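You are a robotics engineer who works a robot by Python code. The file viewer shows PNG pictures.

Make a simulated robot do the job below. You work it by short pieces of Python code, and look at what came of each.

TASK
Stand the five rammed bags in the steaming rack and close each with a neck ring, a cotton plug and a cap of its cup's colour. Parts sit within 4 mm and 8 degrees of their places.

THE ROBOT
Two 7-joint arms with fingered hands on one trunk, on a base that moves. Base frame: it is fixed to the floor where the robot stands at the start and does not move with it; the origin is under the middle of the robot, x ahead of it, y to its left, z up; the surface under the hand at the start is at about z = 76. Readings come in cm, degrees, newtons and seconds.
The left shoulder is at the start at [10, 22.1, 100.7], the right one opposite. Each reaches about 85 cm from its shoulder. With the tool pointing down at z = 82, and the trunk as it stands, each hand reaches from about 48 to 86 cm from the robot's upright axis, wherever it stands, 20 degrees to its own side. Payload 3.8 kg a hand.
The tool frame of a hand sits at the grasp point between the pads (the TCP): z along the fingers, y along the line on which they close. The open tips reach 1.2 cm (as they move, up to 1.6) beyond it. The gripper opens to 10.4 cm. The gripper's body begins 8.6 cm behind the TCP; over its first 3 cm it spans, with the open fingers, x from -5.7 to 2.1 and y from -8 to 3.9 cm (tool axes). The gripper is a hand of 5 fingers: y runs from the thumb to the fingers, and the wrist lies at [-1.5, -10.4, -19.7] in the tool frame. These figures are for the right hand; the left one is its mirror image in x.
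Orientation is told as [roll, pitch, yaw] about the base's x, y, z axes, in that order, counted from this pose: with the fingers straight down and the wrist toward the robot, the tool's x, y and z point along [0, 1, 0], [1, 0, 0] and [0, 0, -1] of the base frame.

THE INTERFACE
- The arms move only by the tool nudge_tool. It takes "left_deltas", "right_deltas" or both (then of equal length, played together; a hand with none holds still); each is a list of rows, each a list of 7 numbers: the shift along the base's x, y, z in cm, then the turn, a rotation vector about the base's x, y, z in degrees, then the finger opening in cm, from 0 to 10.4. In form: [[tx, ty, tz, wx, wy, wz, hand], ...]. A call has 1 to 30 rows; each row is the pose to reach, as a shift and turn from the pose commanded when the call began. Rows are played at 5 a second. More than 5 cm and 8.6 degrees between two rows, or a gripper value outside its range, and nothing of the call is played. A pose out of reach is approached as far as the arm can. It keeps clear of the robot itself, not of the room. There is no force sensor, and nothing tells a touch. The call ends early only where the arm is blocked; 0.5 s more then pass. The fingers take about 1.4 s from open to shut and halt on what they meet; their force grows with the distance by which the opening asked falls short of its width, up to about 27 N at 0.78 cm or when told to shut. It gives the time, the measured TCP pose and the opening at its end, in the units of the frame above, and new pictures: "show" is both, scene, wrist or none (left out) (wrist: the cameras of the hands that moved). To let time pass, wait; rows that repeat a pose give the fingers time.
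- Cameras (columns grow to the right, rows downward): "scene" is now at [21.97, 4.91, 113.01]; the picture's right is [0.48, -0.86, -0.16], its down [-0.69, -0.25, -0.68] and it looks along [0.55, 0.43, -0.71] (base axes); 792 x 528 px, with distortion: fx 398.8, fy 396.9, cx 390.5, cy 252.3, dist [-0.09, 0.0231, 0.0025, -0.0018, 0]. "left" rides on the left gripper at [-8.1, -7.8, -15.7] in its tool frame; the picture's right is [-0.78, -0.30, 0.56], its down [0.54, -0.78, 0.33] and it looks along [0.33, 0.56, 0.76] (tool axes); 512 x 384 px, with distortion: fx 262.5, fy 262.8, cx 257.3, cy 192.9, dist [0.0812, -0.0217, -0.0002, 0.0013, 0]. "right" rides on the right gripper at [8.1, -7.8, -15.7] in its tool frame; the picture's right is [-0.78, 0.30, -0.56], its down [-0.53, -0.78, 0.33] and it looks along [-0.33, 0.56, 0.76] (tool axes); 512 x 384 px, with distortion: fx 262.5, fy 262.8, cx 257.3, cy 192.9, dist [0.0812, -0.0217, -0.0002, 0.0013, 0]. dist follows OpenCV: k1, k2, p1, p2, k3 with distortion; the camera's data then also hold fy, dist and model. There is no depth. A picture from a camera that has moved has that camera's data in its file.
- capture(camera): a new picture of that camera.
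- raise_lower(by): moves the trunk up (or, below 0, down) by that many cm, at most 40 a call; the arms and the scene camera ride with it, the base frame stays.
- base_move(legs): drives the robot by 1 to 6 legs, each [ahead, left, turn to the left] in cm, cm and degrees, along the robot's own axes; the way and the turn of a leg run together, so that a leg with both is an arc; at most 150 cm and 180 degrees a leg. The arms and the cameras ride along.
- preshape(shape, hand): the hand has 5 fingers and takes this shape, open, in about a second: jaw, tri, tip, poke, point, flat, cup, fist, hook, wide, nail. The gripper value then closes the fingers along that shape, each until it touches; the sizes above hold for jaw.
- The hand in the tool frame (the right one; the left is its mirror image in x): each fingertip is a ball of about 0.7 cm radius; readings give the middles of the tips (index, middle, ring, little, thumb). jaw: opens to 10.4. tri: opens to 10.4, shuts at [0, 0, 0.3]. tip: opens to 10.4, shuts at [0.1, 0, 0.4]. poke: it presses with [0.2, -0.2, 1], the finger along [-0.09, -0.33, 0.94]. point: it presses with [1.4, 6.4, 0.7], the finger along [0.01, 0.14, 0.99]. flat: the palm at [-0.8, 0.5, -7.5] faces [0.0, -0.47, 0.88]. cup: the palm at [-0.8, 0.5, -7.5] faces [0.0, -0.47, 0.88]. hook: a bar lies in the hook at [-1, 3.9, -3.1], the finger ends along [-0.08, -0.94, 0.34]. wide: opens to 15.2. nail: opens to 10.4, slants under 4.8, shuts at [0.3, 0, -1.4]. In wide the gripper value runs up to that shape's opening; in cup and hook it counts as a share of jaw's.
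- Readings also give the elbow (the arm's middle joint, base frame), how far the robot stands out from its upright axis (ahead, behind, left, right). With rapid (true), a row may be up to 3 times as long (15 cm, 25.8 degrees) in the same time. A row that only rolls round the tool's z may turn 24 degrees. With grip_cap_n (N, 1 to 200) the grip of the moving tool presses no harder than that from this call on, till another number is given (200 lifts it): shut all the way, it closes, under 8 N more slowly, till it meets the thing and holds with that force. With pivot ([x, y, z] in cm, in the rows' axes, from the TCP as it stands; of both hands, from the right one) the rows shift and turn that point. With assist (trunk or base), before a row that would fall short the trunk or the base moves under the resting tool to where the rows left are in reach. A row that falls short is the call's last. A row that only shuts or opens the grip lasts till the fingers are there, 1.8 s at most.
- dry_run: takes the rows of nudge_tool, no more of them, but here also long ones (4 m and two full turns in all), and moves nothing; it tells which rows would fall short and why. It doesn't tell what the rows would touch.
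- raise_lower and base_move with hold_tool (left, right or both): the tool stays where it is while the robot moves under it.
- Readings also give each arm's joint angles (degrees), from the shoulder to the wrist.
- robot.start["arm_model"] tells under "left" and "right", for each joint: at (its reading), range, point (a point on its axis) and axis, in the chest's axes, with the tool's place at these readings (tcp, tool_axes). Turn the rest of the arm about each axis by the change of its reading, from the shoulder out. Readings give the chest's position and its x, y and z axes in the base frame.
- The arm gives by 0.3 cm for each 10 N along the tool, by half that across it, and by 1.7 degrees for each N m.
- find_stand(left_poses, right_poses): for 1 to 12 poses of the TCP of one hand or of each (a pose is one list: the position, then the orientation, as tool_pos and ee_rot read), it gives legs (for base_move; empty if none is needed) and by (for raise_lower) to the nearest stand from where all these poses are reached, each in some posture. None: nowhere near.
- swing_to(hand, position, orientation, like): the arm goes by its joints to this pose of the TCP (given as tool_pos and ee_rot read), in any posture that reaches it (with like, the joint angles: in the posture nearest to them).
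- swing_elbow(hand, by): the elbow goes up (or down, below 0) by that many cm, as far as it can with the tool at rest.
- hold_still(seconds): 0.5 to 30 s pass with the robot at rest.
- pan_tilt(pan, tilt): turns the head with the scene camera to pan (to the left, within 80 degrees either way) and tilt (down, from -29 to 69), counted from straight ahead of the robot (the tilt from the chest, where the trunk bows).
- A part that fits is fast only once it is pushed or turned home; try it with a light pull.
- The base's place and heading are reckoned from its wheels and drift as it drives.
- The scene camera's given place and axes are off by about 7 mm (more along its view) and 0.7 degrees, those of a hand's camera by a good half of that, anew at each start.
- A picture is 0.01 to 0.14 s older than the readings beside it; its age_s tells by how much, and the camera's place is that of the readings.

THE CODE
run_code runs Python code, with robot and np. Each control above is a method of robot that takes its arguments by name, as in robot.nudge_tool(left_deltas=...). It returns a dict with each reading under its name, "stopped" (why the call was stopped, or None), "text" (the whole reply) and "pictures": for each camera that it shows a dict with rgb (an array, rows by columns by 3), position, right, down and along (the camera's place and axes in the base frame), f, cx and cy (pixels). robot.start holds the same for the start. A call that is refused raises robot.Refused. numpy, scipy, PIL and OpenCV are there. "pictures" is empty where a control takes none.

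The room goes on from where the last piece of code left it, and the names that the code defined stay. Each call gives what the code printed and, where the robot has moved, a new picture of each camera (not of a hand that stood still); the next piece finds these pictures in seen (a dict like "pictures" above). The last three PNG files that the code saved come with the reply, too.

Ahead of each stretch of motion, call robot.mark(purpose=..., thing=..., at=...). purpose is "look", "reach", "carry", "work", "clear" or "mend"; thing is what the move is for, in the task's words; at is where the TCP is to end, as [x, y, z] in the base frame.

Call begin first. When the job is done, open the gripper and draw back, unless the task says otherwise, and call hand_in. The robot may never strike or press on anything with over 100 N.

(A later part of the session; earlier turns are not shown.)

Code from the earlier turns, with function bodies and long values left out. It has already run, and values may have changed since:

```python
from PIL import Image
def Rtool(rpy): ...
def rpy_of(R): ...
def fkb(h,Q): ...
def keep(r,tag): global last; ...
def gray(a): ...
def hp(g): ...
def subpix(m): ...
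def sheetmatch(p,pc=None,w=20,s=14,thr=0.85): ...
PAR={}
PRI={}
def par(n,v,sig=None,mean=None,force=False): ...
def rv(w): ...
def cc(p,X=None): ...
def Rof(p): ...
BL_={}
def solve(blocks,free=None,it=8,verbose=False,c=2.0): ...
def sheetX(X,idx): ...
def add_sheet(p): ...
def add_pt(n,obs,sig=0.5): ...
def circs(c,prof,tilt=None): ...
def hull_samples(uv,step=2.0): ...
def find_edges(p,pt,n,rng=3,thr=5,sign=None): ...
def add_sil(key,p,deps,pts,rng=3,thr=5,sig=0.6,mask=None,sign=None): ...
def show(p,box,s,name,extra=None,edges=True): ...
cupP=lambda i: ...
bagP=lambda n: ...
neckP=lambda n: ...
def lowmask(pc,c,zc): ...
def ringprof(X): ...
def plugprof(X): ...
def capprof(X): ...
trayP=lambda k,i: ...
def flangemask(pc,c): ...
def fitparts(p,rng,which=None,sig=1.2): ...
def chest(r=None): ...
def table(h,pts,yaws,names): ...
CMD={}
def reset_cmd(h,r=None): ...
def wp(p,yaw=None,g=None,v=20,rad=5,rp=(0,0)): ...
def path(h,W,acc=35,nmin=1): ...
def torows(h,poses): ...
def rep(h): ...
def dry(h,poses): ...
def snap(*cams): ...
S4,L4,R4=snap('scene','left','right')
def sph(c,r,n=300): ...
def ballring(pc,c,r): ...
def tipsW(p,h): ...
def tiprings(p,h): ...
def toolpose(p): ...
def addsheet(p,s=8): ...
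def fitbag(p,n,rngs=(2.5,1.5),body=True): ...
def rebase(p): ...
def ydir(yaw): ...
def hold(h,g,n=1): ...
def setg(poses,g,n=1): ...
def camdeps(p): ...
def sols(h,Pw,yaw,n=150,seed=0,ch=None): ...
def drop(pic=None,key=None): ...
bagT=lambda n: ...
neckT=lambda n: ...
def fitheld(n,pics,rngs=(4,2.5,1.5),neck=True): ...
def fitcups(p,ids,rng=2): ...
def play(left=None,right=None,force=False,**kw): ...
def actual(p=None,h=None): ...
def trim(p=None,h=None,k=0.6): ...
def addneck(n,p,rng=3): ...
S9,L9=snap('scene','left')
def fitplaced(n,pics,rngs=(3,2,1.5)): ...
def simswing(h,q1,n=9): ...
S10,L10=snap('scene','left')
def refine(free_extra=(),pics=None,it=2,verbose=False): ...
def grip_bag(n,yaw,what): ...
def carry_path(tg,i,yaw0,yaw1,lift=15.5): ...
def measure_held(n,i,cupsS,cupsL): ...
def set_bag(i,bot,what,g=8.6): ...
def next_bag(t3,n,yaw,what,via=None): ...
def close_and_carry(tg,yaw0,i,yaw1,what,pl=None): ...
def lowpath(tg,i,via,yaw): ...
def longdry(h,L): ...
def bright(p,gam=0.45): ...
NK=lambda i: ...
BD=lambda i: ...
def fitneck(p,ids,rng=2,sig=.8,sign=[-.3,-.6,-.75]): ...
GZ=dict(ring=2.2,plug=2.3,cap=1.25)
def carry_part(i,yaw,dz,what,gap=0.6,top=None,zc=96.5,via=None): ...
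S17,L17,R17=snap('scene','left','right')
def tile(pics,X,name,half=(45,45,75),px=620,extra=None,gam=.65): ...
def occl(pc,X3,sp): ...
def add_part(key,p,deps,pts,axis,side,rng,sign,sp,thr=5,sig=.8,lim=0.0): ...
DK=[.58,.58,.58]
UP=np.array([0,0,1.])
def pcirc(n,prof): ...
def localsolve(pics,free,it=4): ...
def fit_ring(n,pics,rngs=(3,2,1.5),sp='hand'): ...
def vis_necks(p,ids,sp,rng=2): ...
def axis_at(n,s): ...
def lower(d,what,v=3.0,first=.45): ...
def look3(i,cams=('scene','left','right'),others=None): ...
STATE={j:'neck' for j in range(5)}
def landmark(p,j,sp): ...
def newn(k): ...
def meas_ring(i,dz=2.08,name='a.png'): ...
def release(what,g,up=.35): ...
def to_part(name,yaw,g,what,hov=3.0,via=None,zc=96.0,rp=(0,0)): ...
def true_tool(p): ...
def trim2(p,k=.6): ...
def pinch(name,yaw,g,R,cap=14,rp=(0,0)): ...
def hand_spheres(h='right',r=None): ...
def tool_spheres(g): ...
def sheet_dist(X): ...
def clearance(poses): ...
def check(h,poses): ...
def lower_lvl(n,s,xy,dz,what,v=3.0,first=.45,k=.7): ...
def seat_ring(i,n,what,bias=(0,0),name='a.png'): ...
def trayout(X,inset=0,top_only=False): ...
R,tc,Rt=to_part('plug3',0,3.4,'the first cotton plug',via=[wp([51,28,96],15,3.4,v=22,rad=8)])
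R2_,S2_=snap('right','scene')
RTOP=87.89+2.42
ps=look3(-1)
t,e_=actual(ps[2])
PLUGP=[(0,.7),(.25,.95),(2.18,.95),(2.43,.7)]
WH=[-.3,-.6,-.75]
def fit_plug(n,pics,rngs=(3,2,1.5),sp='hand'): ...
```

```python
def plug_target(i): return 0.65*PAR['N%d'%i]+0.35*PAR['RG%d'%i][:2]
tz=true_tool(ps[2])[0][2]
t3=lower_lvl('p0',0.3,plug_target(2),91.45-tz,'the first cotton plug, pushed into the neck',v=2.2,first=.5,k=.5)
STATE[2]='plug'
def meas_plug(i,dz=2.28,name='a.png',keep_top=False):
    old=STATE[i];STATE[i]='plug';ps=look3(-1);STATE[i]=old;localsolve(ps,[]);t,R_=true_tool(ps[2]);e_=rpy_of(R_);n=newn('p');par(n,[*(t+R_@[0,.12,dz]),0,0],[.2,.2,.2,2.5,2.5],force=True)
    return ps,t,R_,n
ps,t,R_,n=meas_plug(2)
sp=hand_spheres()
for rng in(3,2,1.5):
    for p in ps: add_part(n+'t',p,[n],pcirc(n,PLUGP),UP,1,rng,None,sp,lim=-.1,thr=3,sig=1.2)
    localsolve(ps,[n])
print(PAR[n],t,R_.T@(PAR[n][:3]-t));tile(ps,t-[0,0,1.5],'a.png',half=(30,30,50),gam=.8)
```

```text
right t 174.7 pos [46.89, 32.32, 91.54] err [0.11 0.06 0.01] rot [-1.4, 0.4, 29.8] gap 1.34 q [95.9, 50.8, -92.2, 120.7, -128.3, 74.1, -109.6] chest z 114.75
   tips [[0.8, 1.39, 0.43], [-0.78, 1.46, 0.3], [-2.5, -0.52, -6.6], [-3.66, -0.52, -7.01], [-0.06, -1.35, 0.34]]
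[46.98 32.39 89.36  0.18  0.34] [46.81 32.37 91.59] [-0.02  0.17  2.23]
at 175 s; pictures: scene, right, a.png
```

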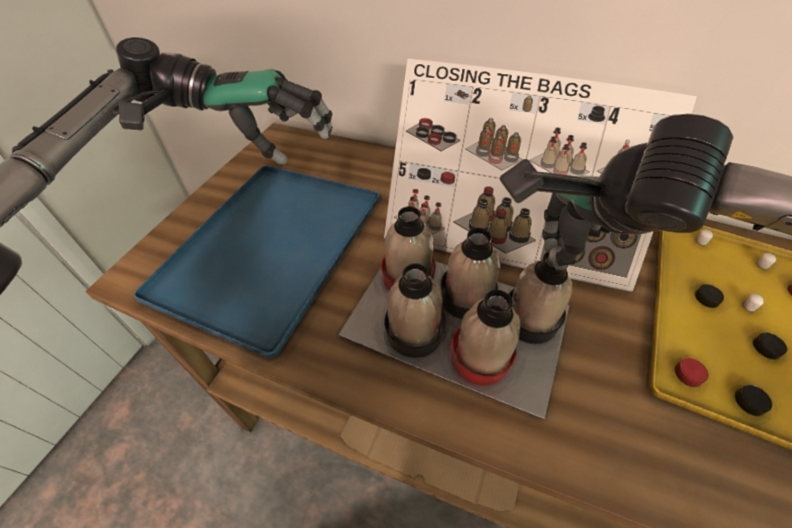

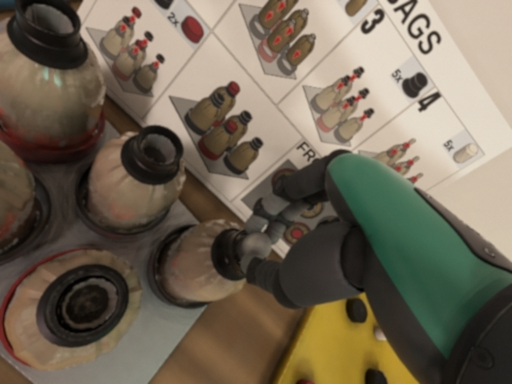

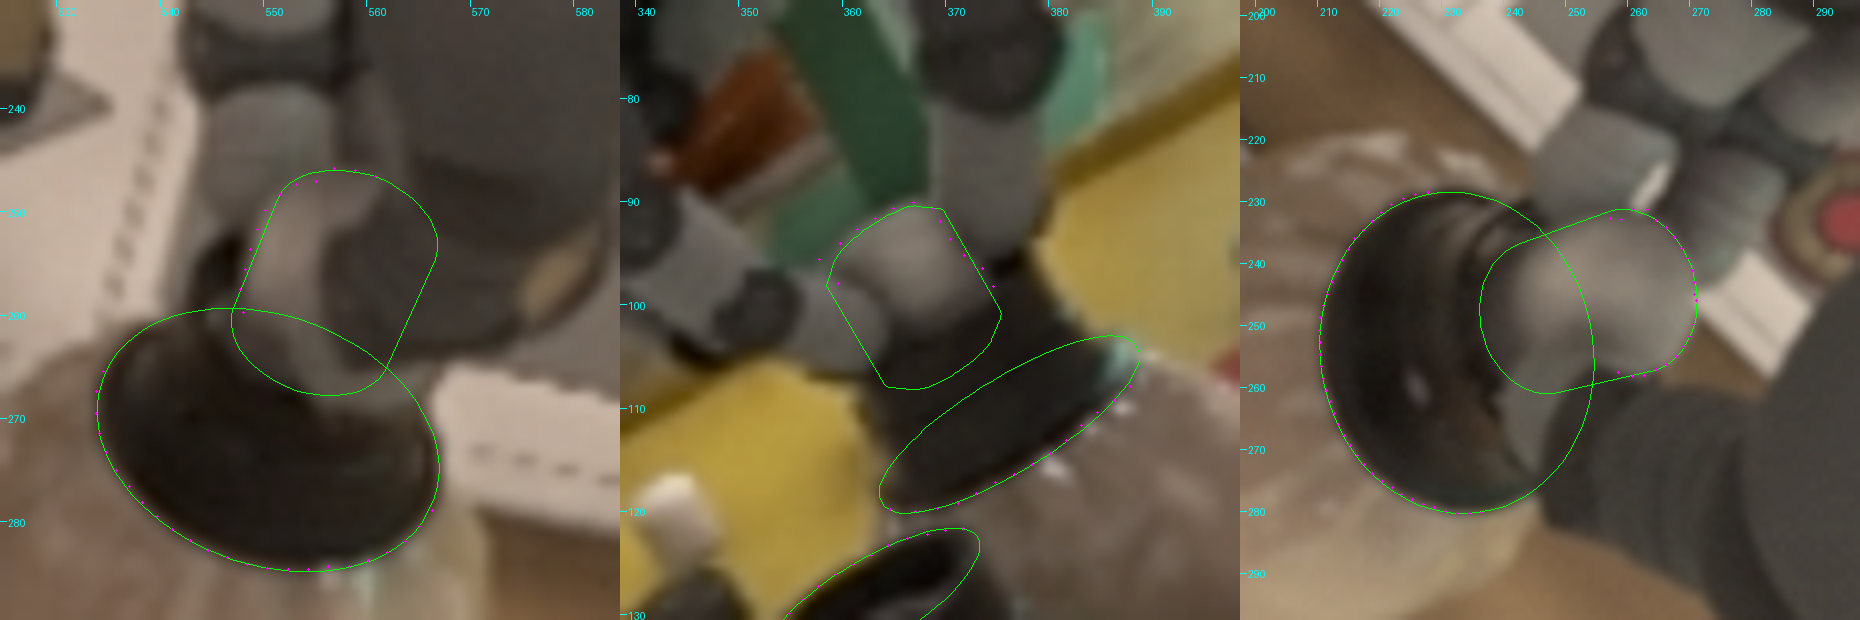

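```python
p0=CMD['right']['p'].copy();c=CMD['right'];Rc=c['R']
robot.mark(purpose="work",thing="the first cotton plug, pushed into the neck",at=(p0+[-.1,0,-.17]).tolist())
q=p0+[-.1,0,-.17]
play(right=[(p0+[-.08,0,-.08],Rc,0),(q,Rc,0),(q,Rc,0),(q+[0,0,.05],Rc,2.2),(q+[0,0,.15],Rc,2.8),(q+[0,0,.3],Rc,2.8)])
ps=look3(-1);localsolve(ps,[])
tile(ps,np.r_[PAR['N2'],90.3],'a.png',half=(30,30,50),gam=.8,extra=[circs([*PAR['N2'],88.07],PLUGP[2:])[::3]])
```

```text
right t 177.1 pos [46.61, 32.28, 91.79] err [-0.07  0.02  0.13] rot [-1.4, 0.4, 29.8] gap 2.73 q [96.0, 50.9, -92.1, 121.0, -128.2, 74.5, -109.5] chest z 114.74
   tips [[0.8, 2.09, 0.44], [-0.91, 2.19, 0.39], [-2.49, -0.63, -5.71], [-3.58, -0.79, -6.4], [-0.05, -2.19, 0.3]]
at 177 s; pictures: scene, right, a.png
```

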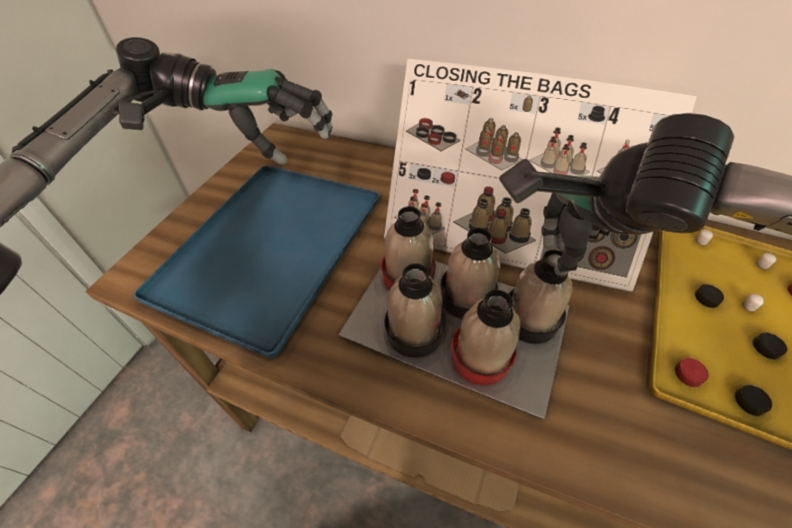

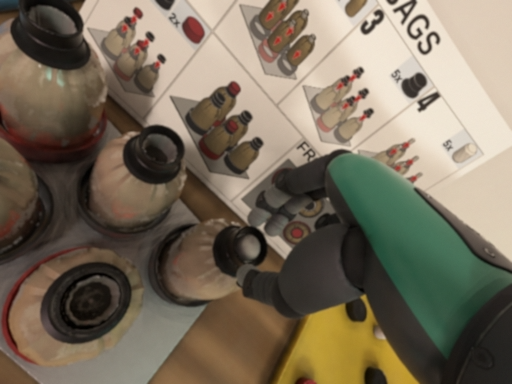

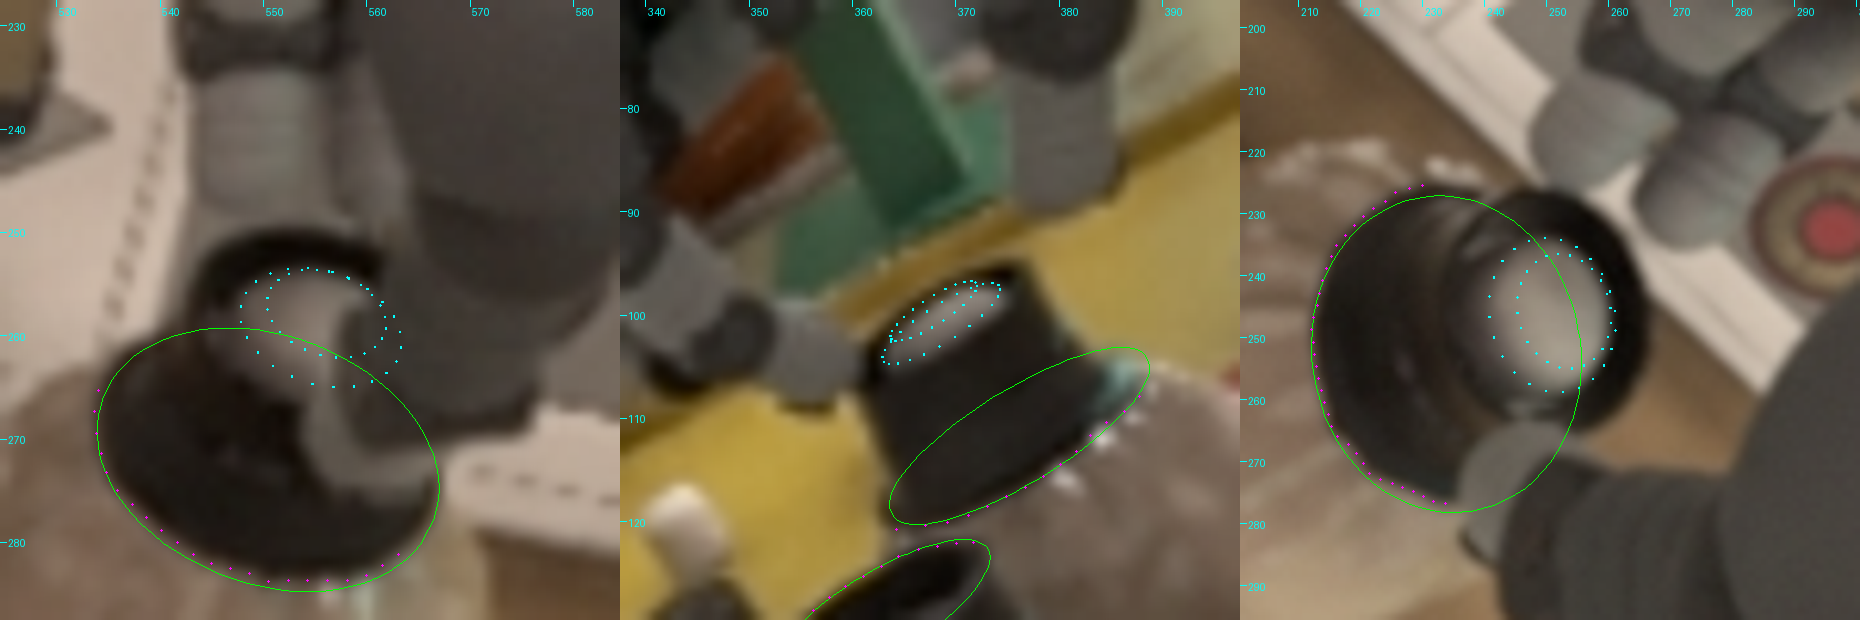

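```python
sp=hand_spheres()
for p in ps: drop(p,'RG2f')
def refit_ring(i,ps,sp):
    n=newn('RGn');par(n,PAR['RG%d'%i],[.2,.2,.04,.5,.5],force=True);PRI[n]=(np.r_[PAR['RG%d'%i][:2],87.89,0,0],np.array([.3,.3,.05,1,1]))
    for p in ps: drop(p,'RG%df'%i);drop(p,'RG%dt'%i)
    fit_ring(n,ps,sp=sp);return n
def seat_plug_fit(i,ps,sp):
    n=newn('P');par(n,[*PAR['N%d'%i],87.95,0,0],[.3,.3,.5,1.5,1.5],force=True)
    for rng in(3,2,1.5):
        for p in ps: add_part(n+'t',p,[n],pcirc(n,PLUGP[2:]),UP,1,rng,WH,sp,lim=-.25,thr=4,sig=1)
        sd=localsolve(ps,[n])
    return n,sd[n]
rn=refit_ring(2,ps,sp);pn,sd=seat_plug_fit(2,ps,sp);print(PAR[rn],PAR[pn],sd,'top',axis_at(pn,2.43))
tile(ps,np.r_[PAR['N2'],90.3],'a.png',half=(30,30,50),gam=.8)
par('floor',[1.1,-1.5],[.2,1],force=True)
bl=[]
for rng in(4,2):
    for p,nn in((L4,lambda X:X['nD']),(L10,lambda X:X['nC']),(R17,lambda X:np.r_[X['N1'],X['neckZ']]),(L9,lambda X:np.r_[X['N0'],X['neckZ']])):
        add_part('floor',p,['floor'],lambda X,nn=nn:circs(nn(X),[(X['floor'][1],X['floor'][0])]),UP,1,rng,DK,None,lim=.3,thr=4)
    add_part('floor2',R17,['floor'],lambda X:circs(np.r_[X['N4'],X['neckZ']],[(X['floor'][1],X['floor'][0])]),UP,0,rng,DK,None,thr=3)
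    sd=solve([b for k,b in BL_.items() if k[0][:5]=='floor'],free=['floor'])
print(PAR['floor'],sd)
a=show(bright(L4),(255,225,320,290),12,None);b=show(bright(R17),(55,270,120,335),12,None);Image.fromarray(np.hstack([a,b])).save('b.png')
drop(None,'floor');drop(None,'floor2')
```

```text
[46.84 32.48 87.92 -0.08 -0.02] [46.87 32.43 87.95  0.15 -0.15] [0.07 0.06 0.07 1.43 1.46] top [46.87 32.42 90.38]
[ 1.05 -1.66] {'floor': array([0.01, 0.03])}
at 177 s; pictures: a.png, b.png
```

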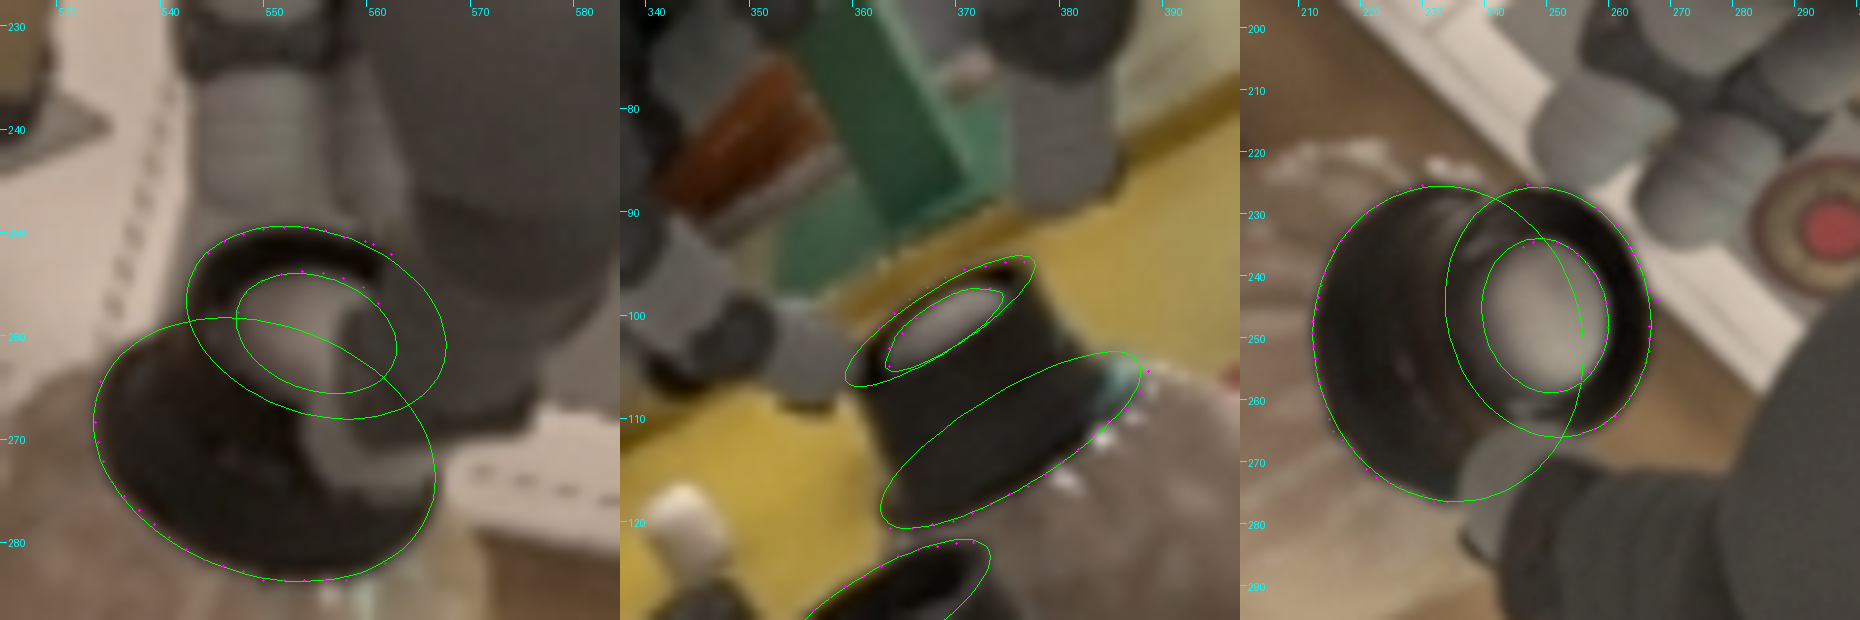

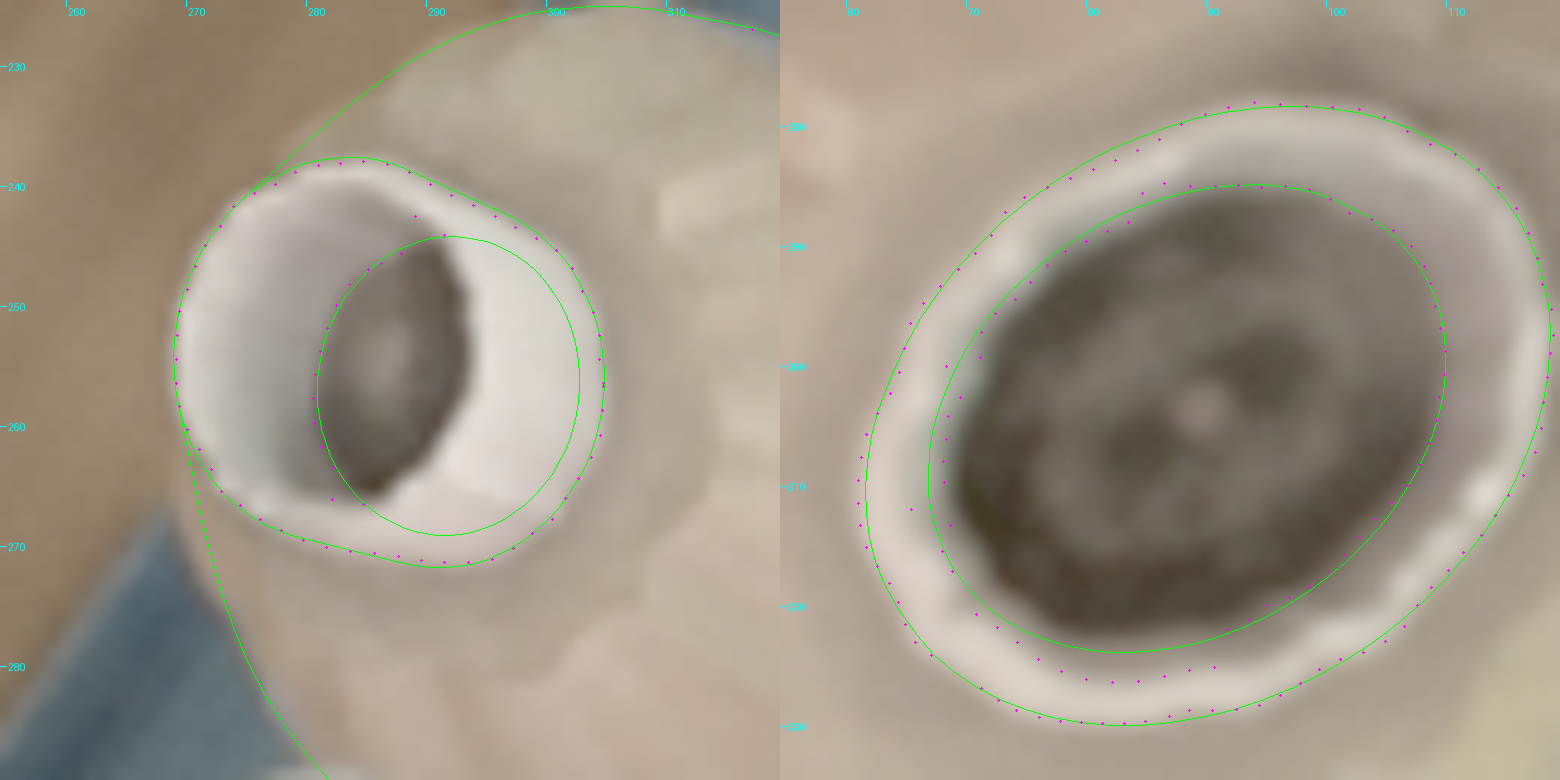

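```python
def adopt_ring(i,rn):
    # the ring may have slid a little: older pictures keep the old place
    global RGN
    RGN[i]=rn
RGN={j:'RG%d'%j for j in range(5)};RGN[2]=rn
def landmark(p,j,sp):
    rng=3 if p['cam']=='right' else 2;n=RGN[j]
    add_part(n+'f',p,[n],pcirc(n,[(0,2.08),(0.08,2.08)]),UP,-1,rng,DK,sp,lim=-.15 if STATE[j]!='cap' else .25,sig=1.0)
    if STATE[j] in('ring','plug'): add_part(n+'t',p,[n],pcirc(n,[(2.42,1.53)]),UP,1,rng,DK,sp,lim=-.1,sig=1.0)
def hover_plug(i,name='b.png'):
    old=STATE[i];STATE[i]='busy';ps=look3(-1);STATE[i]=old;localsolve(ps,[]);t,R_=true_tool(ps[2]);n=newn('p');par(n,[*(t+R_@[0,.14,2.25]),0,0],[.2,.2,.2,2.5,2.5],force=True)
    sd=fit_plug(n,ps);print(n,PAR[n],'off',axis_at(n,.3)[:2]-plug_target(i),'in tool',R_.T@(PAR[n][:3]-t),'tcp err',t-CMD['right']['p'],'sd',sd)
    tile(ps,t-[0,0,1.5],name,half=(30,30,50),gam=.8);return n,ps,t
def plug_target(i): return 0.7*PAR['N%d'%i]+0.3*PAR[RGN[i]][:2]
PLUGN={2:pn}
R,tc,Rt=to_part('plug2',8,3.4,'the second cotton plug',zc=96.5)
pinch('plug2',8,3.2,R,cap=8);assert last['right_finger_gap']>1.1
e=carry_part(4,5,2.25,'the second cotton plug, into the near right bag',gap=.5,top=RTOP,zc=97)
n,ps,t=hover_plug(4)
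```

```text
right t 180.9 pos [69.01, 4.31, 81.35] err [-0.04  0.02 -0.14] rot [0.0, 0.0, 8.1] gap 3.14 q [86.2, 71.1, -96.2, 84.1, -119.0, 42.1, -134.5] chest z 114.78
   tips [[0.79, 2.35, 0.4], [-0.95, 2.31, 0.44], [-2.55, -0.72, -5.55], [-3.59, -0.76, -6.25], [-0.06, -2.42, 0.29]]
plug2 [69.15  4.3 ] -> [69.15  4.3 ] vis 7 cam tcp err [-0.07  0.02 -0.16] [0.03 0.08 8.05]
right t 183.6 pos [69.06, 4.36, 78.52] err [0.01 0.07 0.03] rot [0.0, 0.0, 8.1] gap 1.36 q [83.2, 69.3, -96.9, 81.7, -121.0, 38.7, -132.4] chest z 114.78
   tips [[0.94, 1.36, 0.42], [-0.88, 1.36, 0.39], [-2.52, -0.72, -6.0], [-3.49, -0.9, -6.66], [-0.03, -1.27, 0.29]]
right t 188.0 pos [37.09, 35.47, 93.02] err [ 0.09  0.06 -0.04] rot [0.0, -0.2, 5.2] gap 1.34 q [100.9, 31.8, -95.2, 126.1, -124.7, 100.5, -68.0] chest z 114.95
   tips [[0.94, 1.36, 0.42], [-0.9, 1.27, 0.4], [-2.55, -0.45, -6.55], [-3.7, -0.42, -7.06], [-0.03, -1.27, 0.29]]
p_23 [37.17 35.59 90.88  1.71  0.8 ] off [0.07 0.13] in tool [0.11 0.2  2.19] tcp err [-0.03  0.06  0.01] sd [0.04 0.04 0.04 1.42 1.71]
at 188 s; pictures: scene, right, a.png, b.png
```

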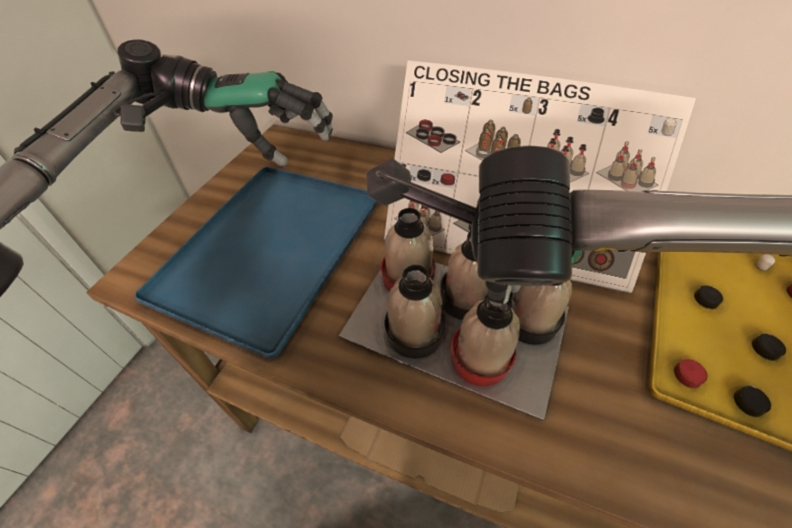

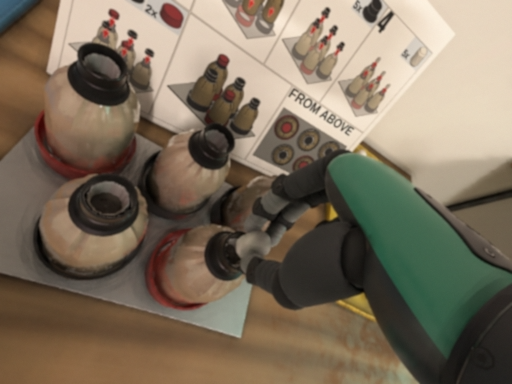

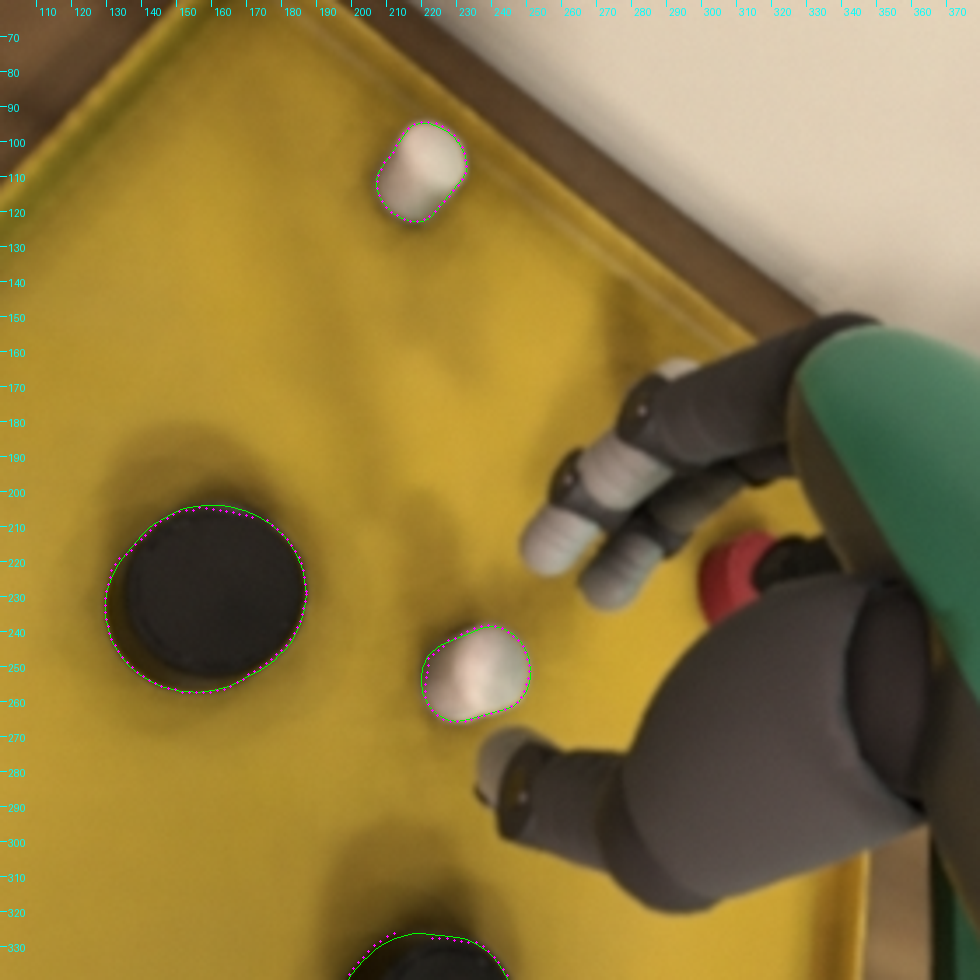

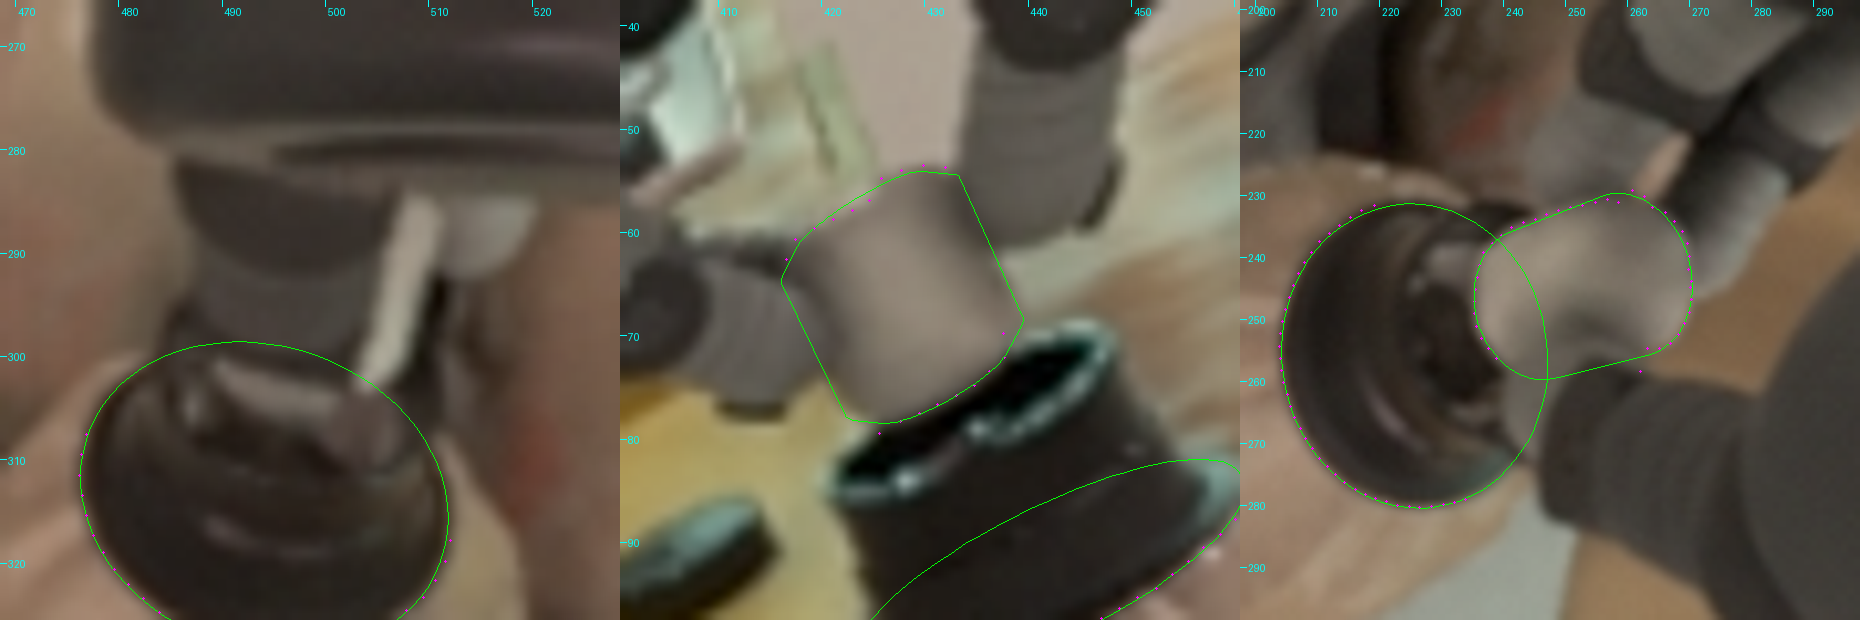

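```python
def insert_plug(i,n,t,R_,what,zt=91.45):
    rel=R_.T@(PAR[n][:3]-t)
    lower_lvl(n,0.3,plug_target(i),zt-t[2],what,v=2.2,first=.5,k=.5)
    old=STATE[i];STATE[i]='busy';ps=look3(-1);STATE[i]=old;localsolve(ps,[]);t2,R2=true_tool(ps[2]);b=t2+R2@rel
    off=b[:2]-plug_target(i);print('foot',b,'off',off,'tcp err',t2-CMD['right']['p'])
    tile(ps,t2-[0,0,1.5],'b.png',half=(30,30,50),gam=.8);return off,t2
def drop_plug(i,what,off=(0,0),dz=0):
    c=CMD['right'];q=c['p']+np.r_[-np.array(off),dz];Rc=c['R'];robot.mark(purpose="clear",thing=what,at=[q[0],q[1],96.5])
    pre=[(q,Rc,0),(q,Rc,0)] if np.linalg.norm(q-c['p'])>0 else []
    play(right=pre+[(q+[0,0,.05],Rc,2.2),(q+[0,0,.15],Rc,2.8),(q+[0,0,.3],Rc,2.8)],quiet=True)
    STATE[i]='plug';ps=look3(i);sp=hand_spheres();rn=refit_ring(i,ps,sp);RGN[i]=rn;pn,sd=seat_plug_fit(i,ps,sp);PLUGN[i]=pn
    print('ring',PAR[rn],'plug',PAR[pn],'neck',PAR['N%d'%i],'cup',PAR['cup%d'%i]);tile(ps,np.r_[PAR['N%d'%i],90.3],'a.png',half=(30,30,50),gam=.8);return PAR[pn][2]
def put_plug(i,n,ps,what):
    t,R_=true_tool(ps[2]);off,t2=insert_plug(i,n,t,R_,what)
    if np.linalg.norm(off)>0.25 or t2[2]>91.75: raise RuntimeError('plug not true')
    big=np.linalg.norm(off)>0.12
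    return drop_plug(i,what,off*0.8 if big else (0,0),min(0,91.5-t2[2]) if (big or t2[2]>91.6) else 0)
z=put_plug(4,n,ps,'the second cotton plug, pushed into the neck')
```

```text
right t 189.5 pos [36.93, 35.35, 91.64] err [0.01 0.04 0.2 ] rot [-0.6, -0.6, 5.1] gap 1.22 q [99.9, 31.1, -97.0, 125.8, -126.7, 100.2, -67.2] chest z 114.95
   tips [[0.82, 1.35, 0.48], [-0.94, 1.14, 0.34], [-2.46, -0.32, -6.62], [-3.7, -0.42, -7.06], [0.08, -1.4, 0.33]]
foot [37.15 35.52 89.46] off [0.05 0.07] tcp err [0.01 0.12 0.21]
ring [37.26 35.47 87.91  0.06  0.13] plug [37.14 35.42 87.96  0.16 -0.08] neck [37.1  35.42] cup [37.19 35.68]
at 192 s; pictures: scene, right, b.png, a.png
```

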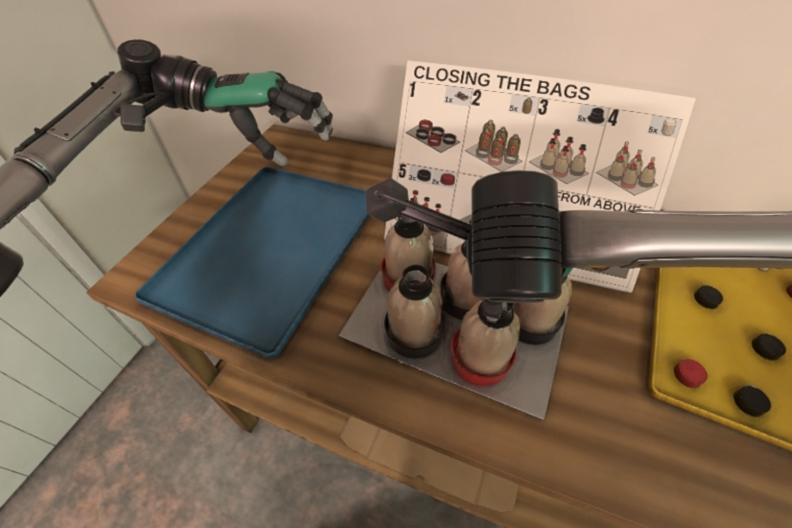

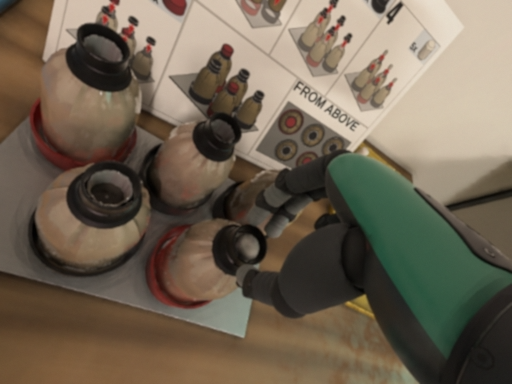

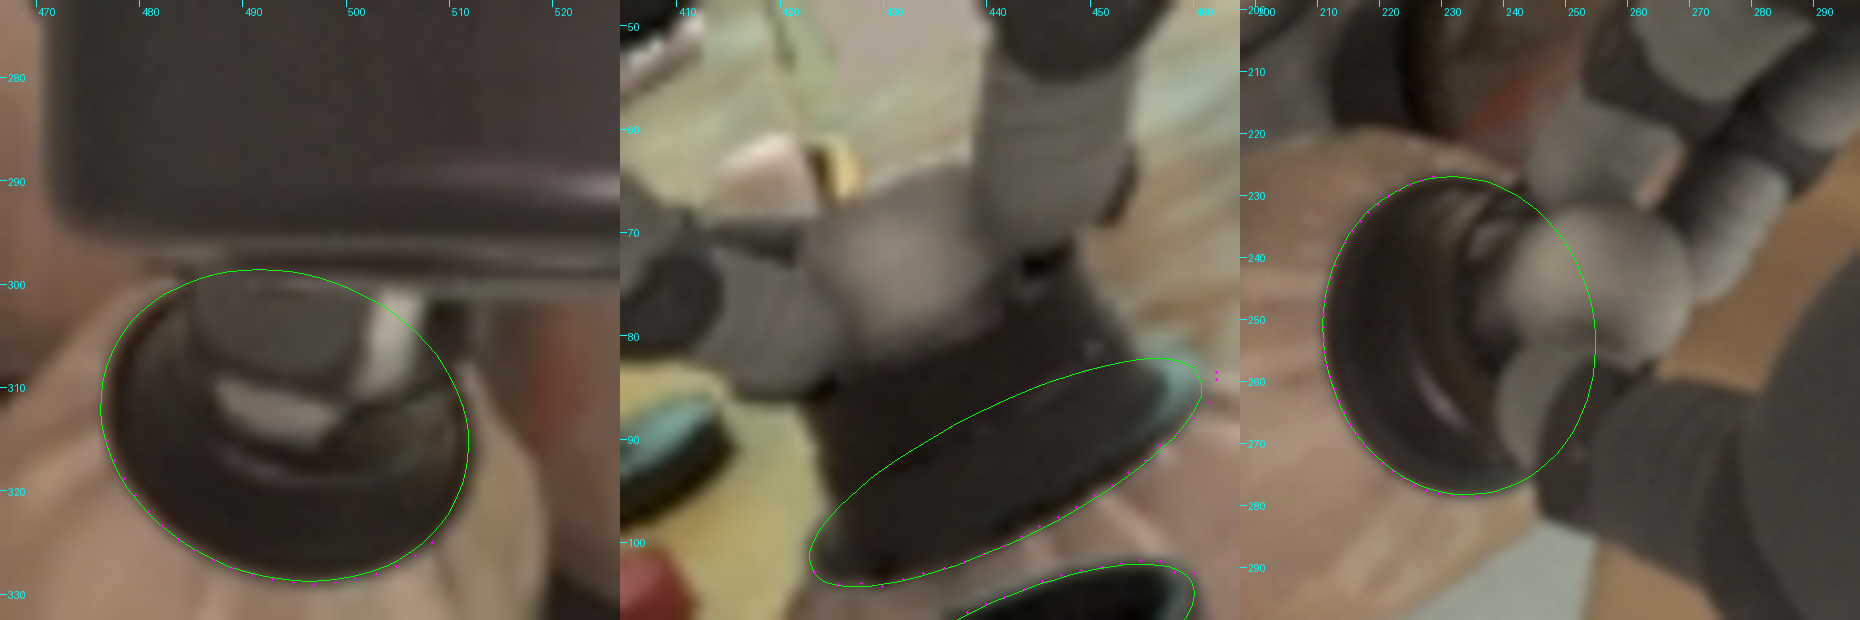

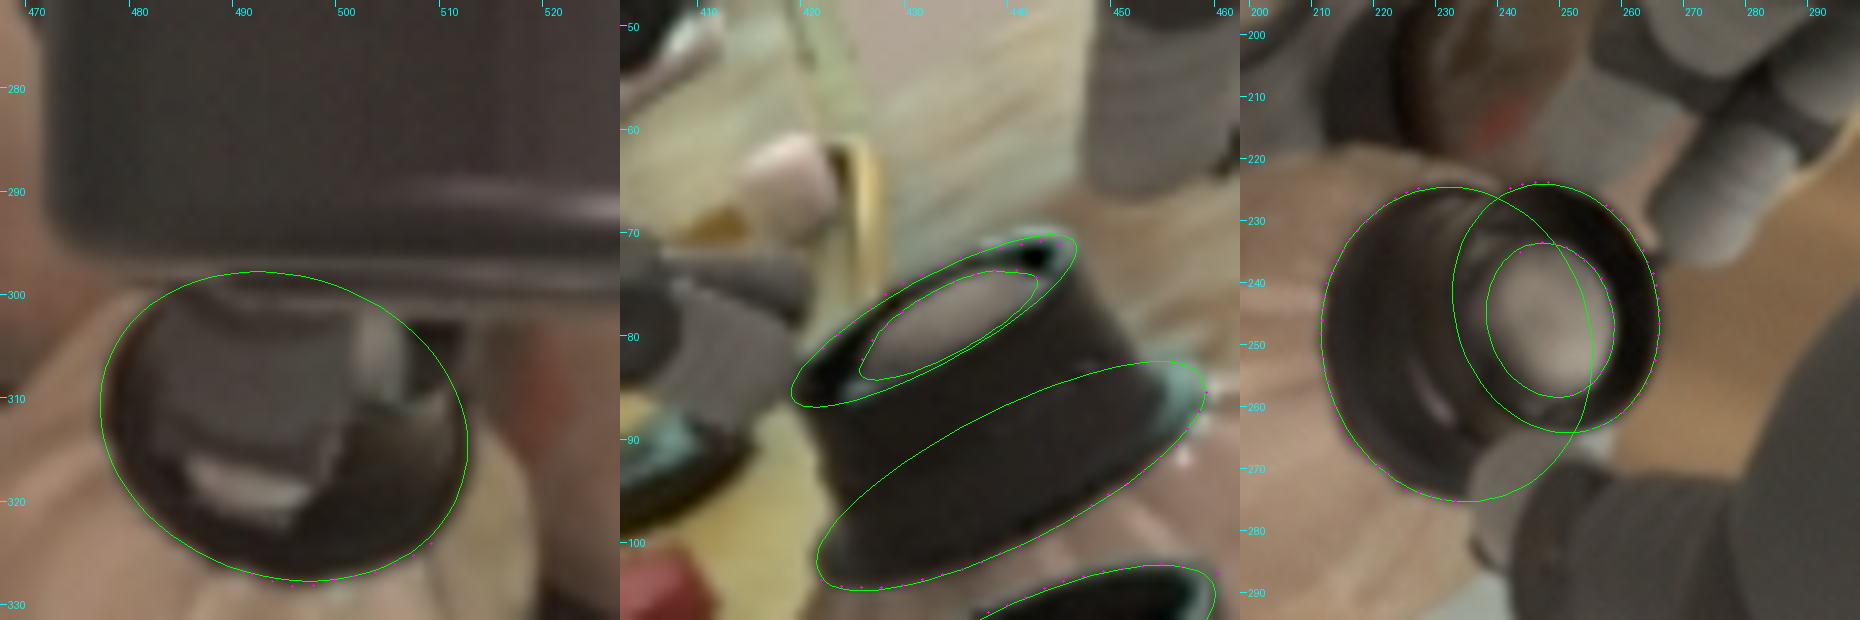

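```python
def put_plug(i,n,ps,what):
    t,R_=true_tool(ps[2]);off,t2=insert_plug(i,n,t,R_,what,zt=91.58)
    if np.linalg.norm(off)>0.25 or t2[2]>91.8: raise RuntimeError('plug not true')
    return drop_plug(i,what,off*0.8 if np.linalg.norm(off)>0.13 else (0,0))
R,tc,Rt=to_part('plug1',-3,3.4,'the third cotton plug',zc=96.5,via=[wp([53,22,96],3,3.4,v=22,rad=7),wp([70,5,92],-2,3.4,v=20,rad=6)])
R_plug1=R
pinch('plug1',-3,3.2,R,cap=8);assert last['right_finger_gap']>1.1
e=carry_part(1,30,2.22,'the third cotton plug, into the far middle bag',gap=.5,top=RTOP,zc=97,via=[wp([68,7,92],4,v=20,rad=6),wp([53,26,97],20,v=22,rad=7)])
n,ps,t=hover_plug(1)
```

```text
right t 196.7 pos [80.46, 3.04, 81.6] err [-0.    0.02  0.11] rot [0.0, -0.4, -2.8] gap 3.08 q [85.4, 44.6, -92.8, 36.1, -103.0, 41.1, -151.7] chest z 114.99
   tips [[0.8, 2.47, 0.39], [-0.95, 2.43, 0.36], [-2.55, -0.7, -5.61], [-3.75, -0.77, -6.23], [0.04, -2.44, 0.3]]
plug1 [80.56  3.01] -> [80.56  3.01] vis 5 cam tcp err [-0.    0.09  0.03] [ 0.11 -0.18 -2.76]
right t 199.5 pos [80.43, 3.02, 78.42] err [-0.03  0.   -0.07] rot [-0.1, -0.1, -3.3] gap 1.13 q [81.8, 40.7, -91.7, 29.1, -100.8, 38.1, -154.7] chest z 114.99
   tips [[0.86, 1.27, 0.4], [-0.85, 1.45, 0.39], [-2.44, -0.71, -6.0], [-3.59, -0.83, -6.62], [-0.02, -1.4, 0.28]]
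right t 204.6 pos [44.95, 42.09, 93.08] err [0.07 0.06 0.05] rot [-0.2, 0.0, 29.9] gap 1.13 q [99.7, 31.8, -94.7, 107.8, -125.8, 75.4, -103.1] chest z 115.24
   tips [[0.9, 1.27, 0.46], [-0.84, 1.31, 0.39], [-2.48, -0.34, -6.63], [-3.7, -0.52, -7.02], [-0.02, -1.4, 0.28]]
p_26 [45.05 42.1  90.99 -0.03 -0.54] off [0.09 0.02] in tool [-0.05  0.08  2.07] tcp err [0.07 0.08 0.04] sd [0.04 0.03 0.04 0.95 1.43]
at 205 s; pictures: scene, right, a.png, b.png
```

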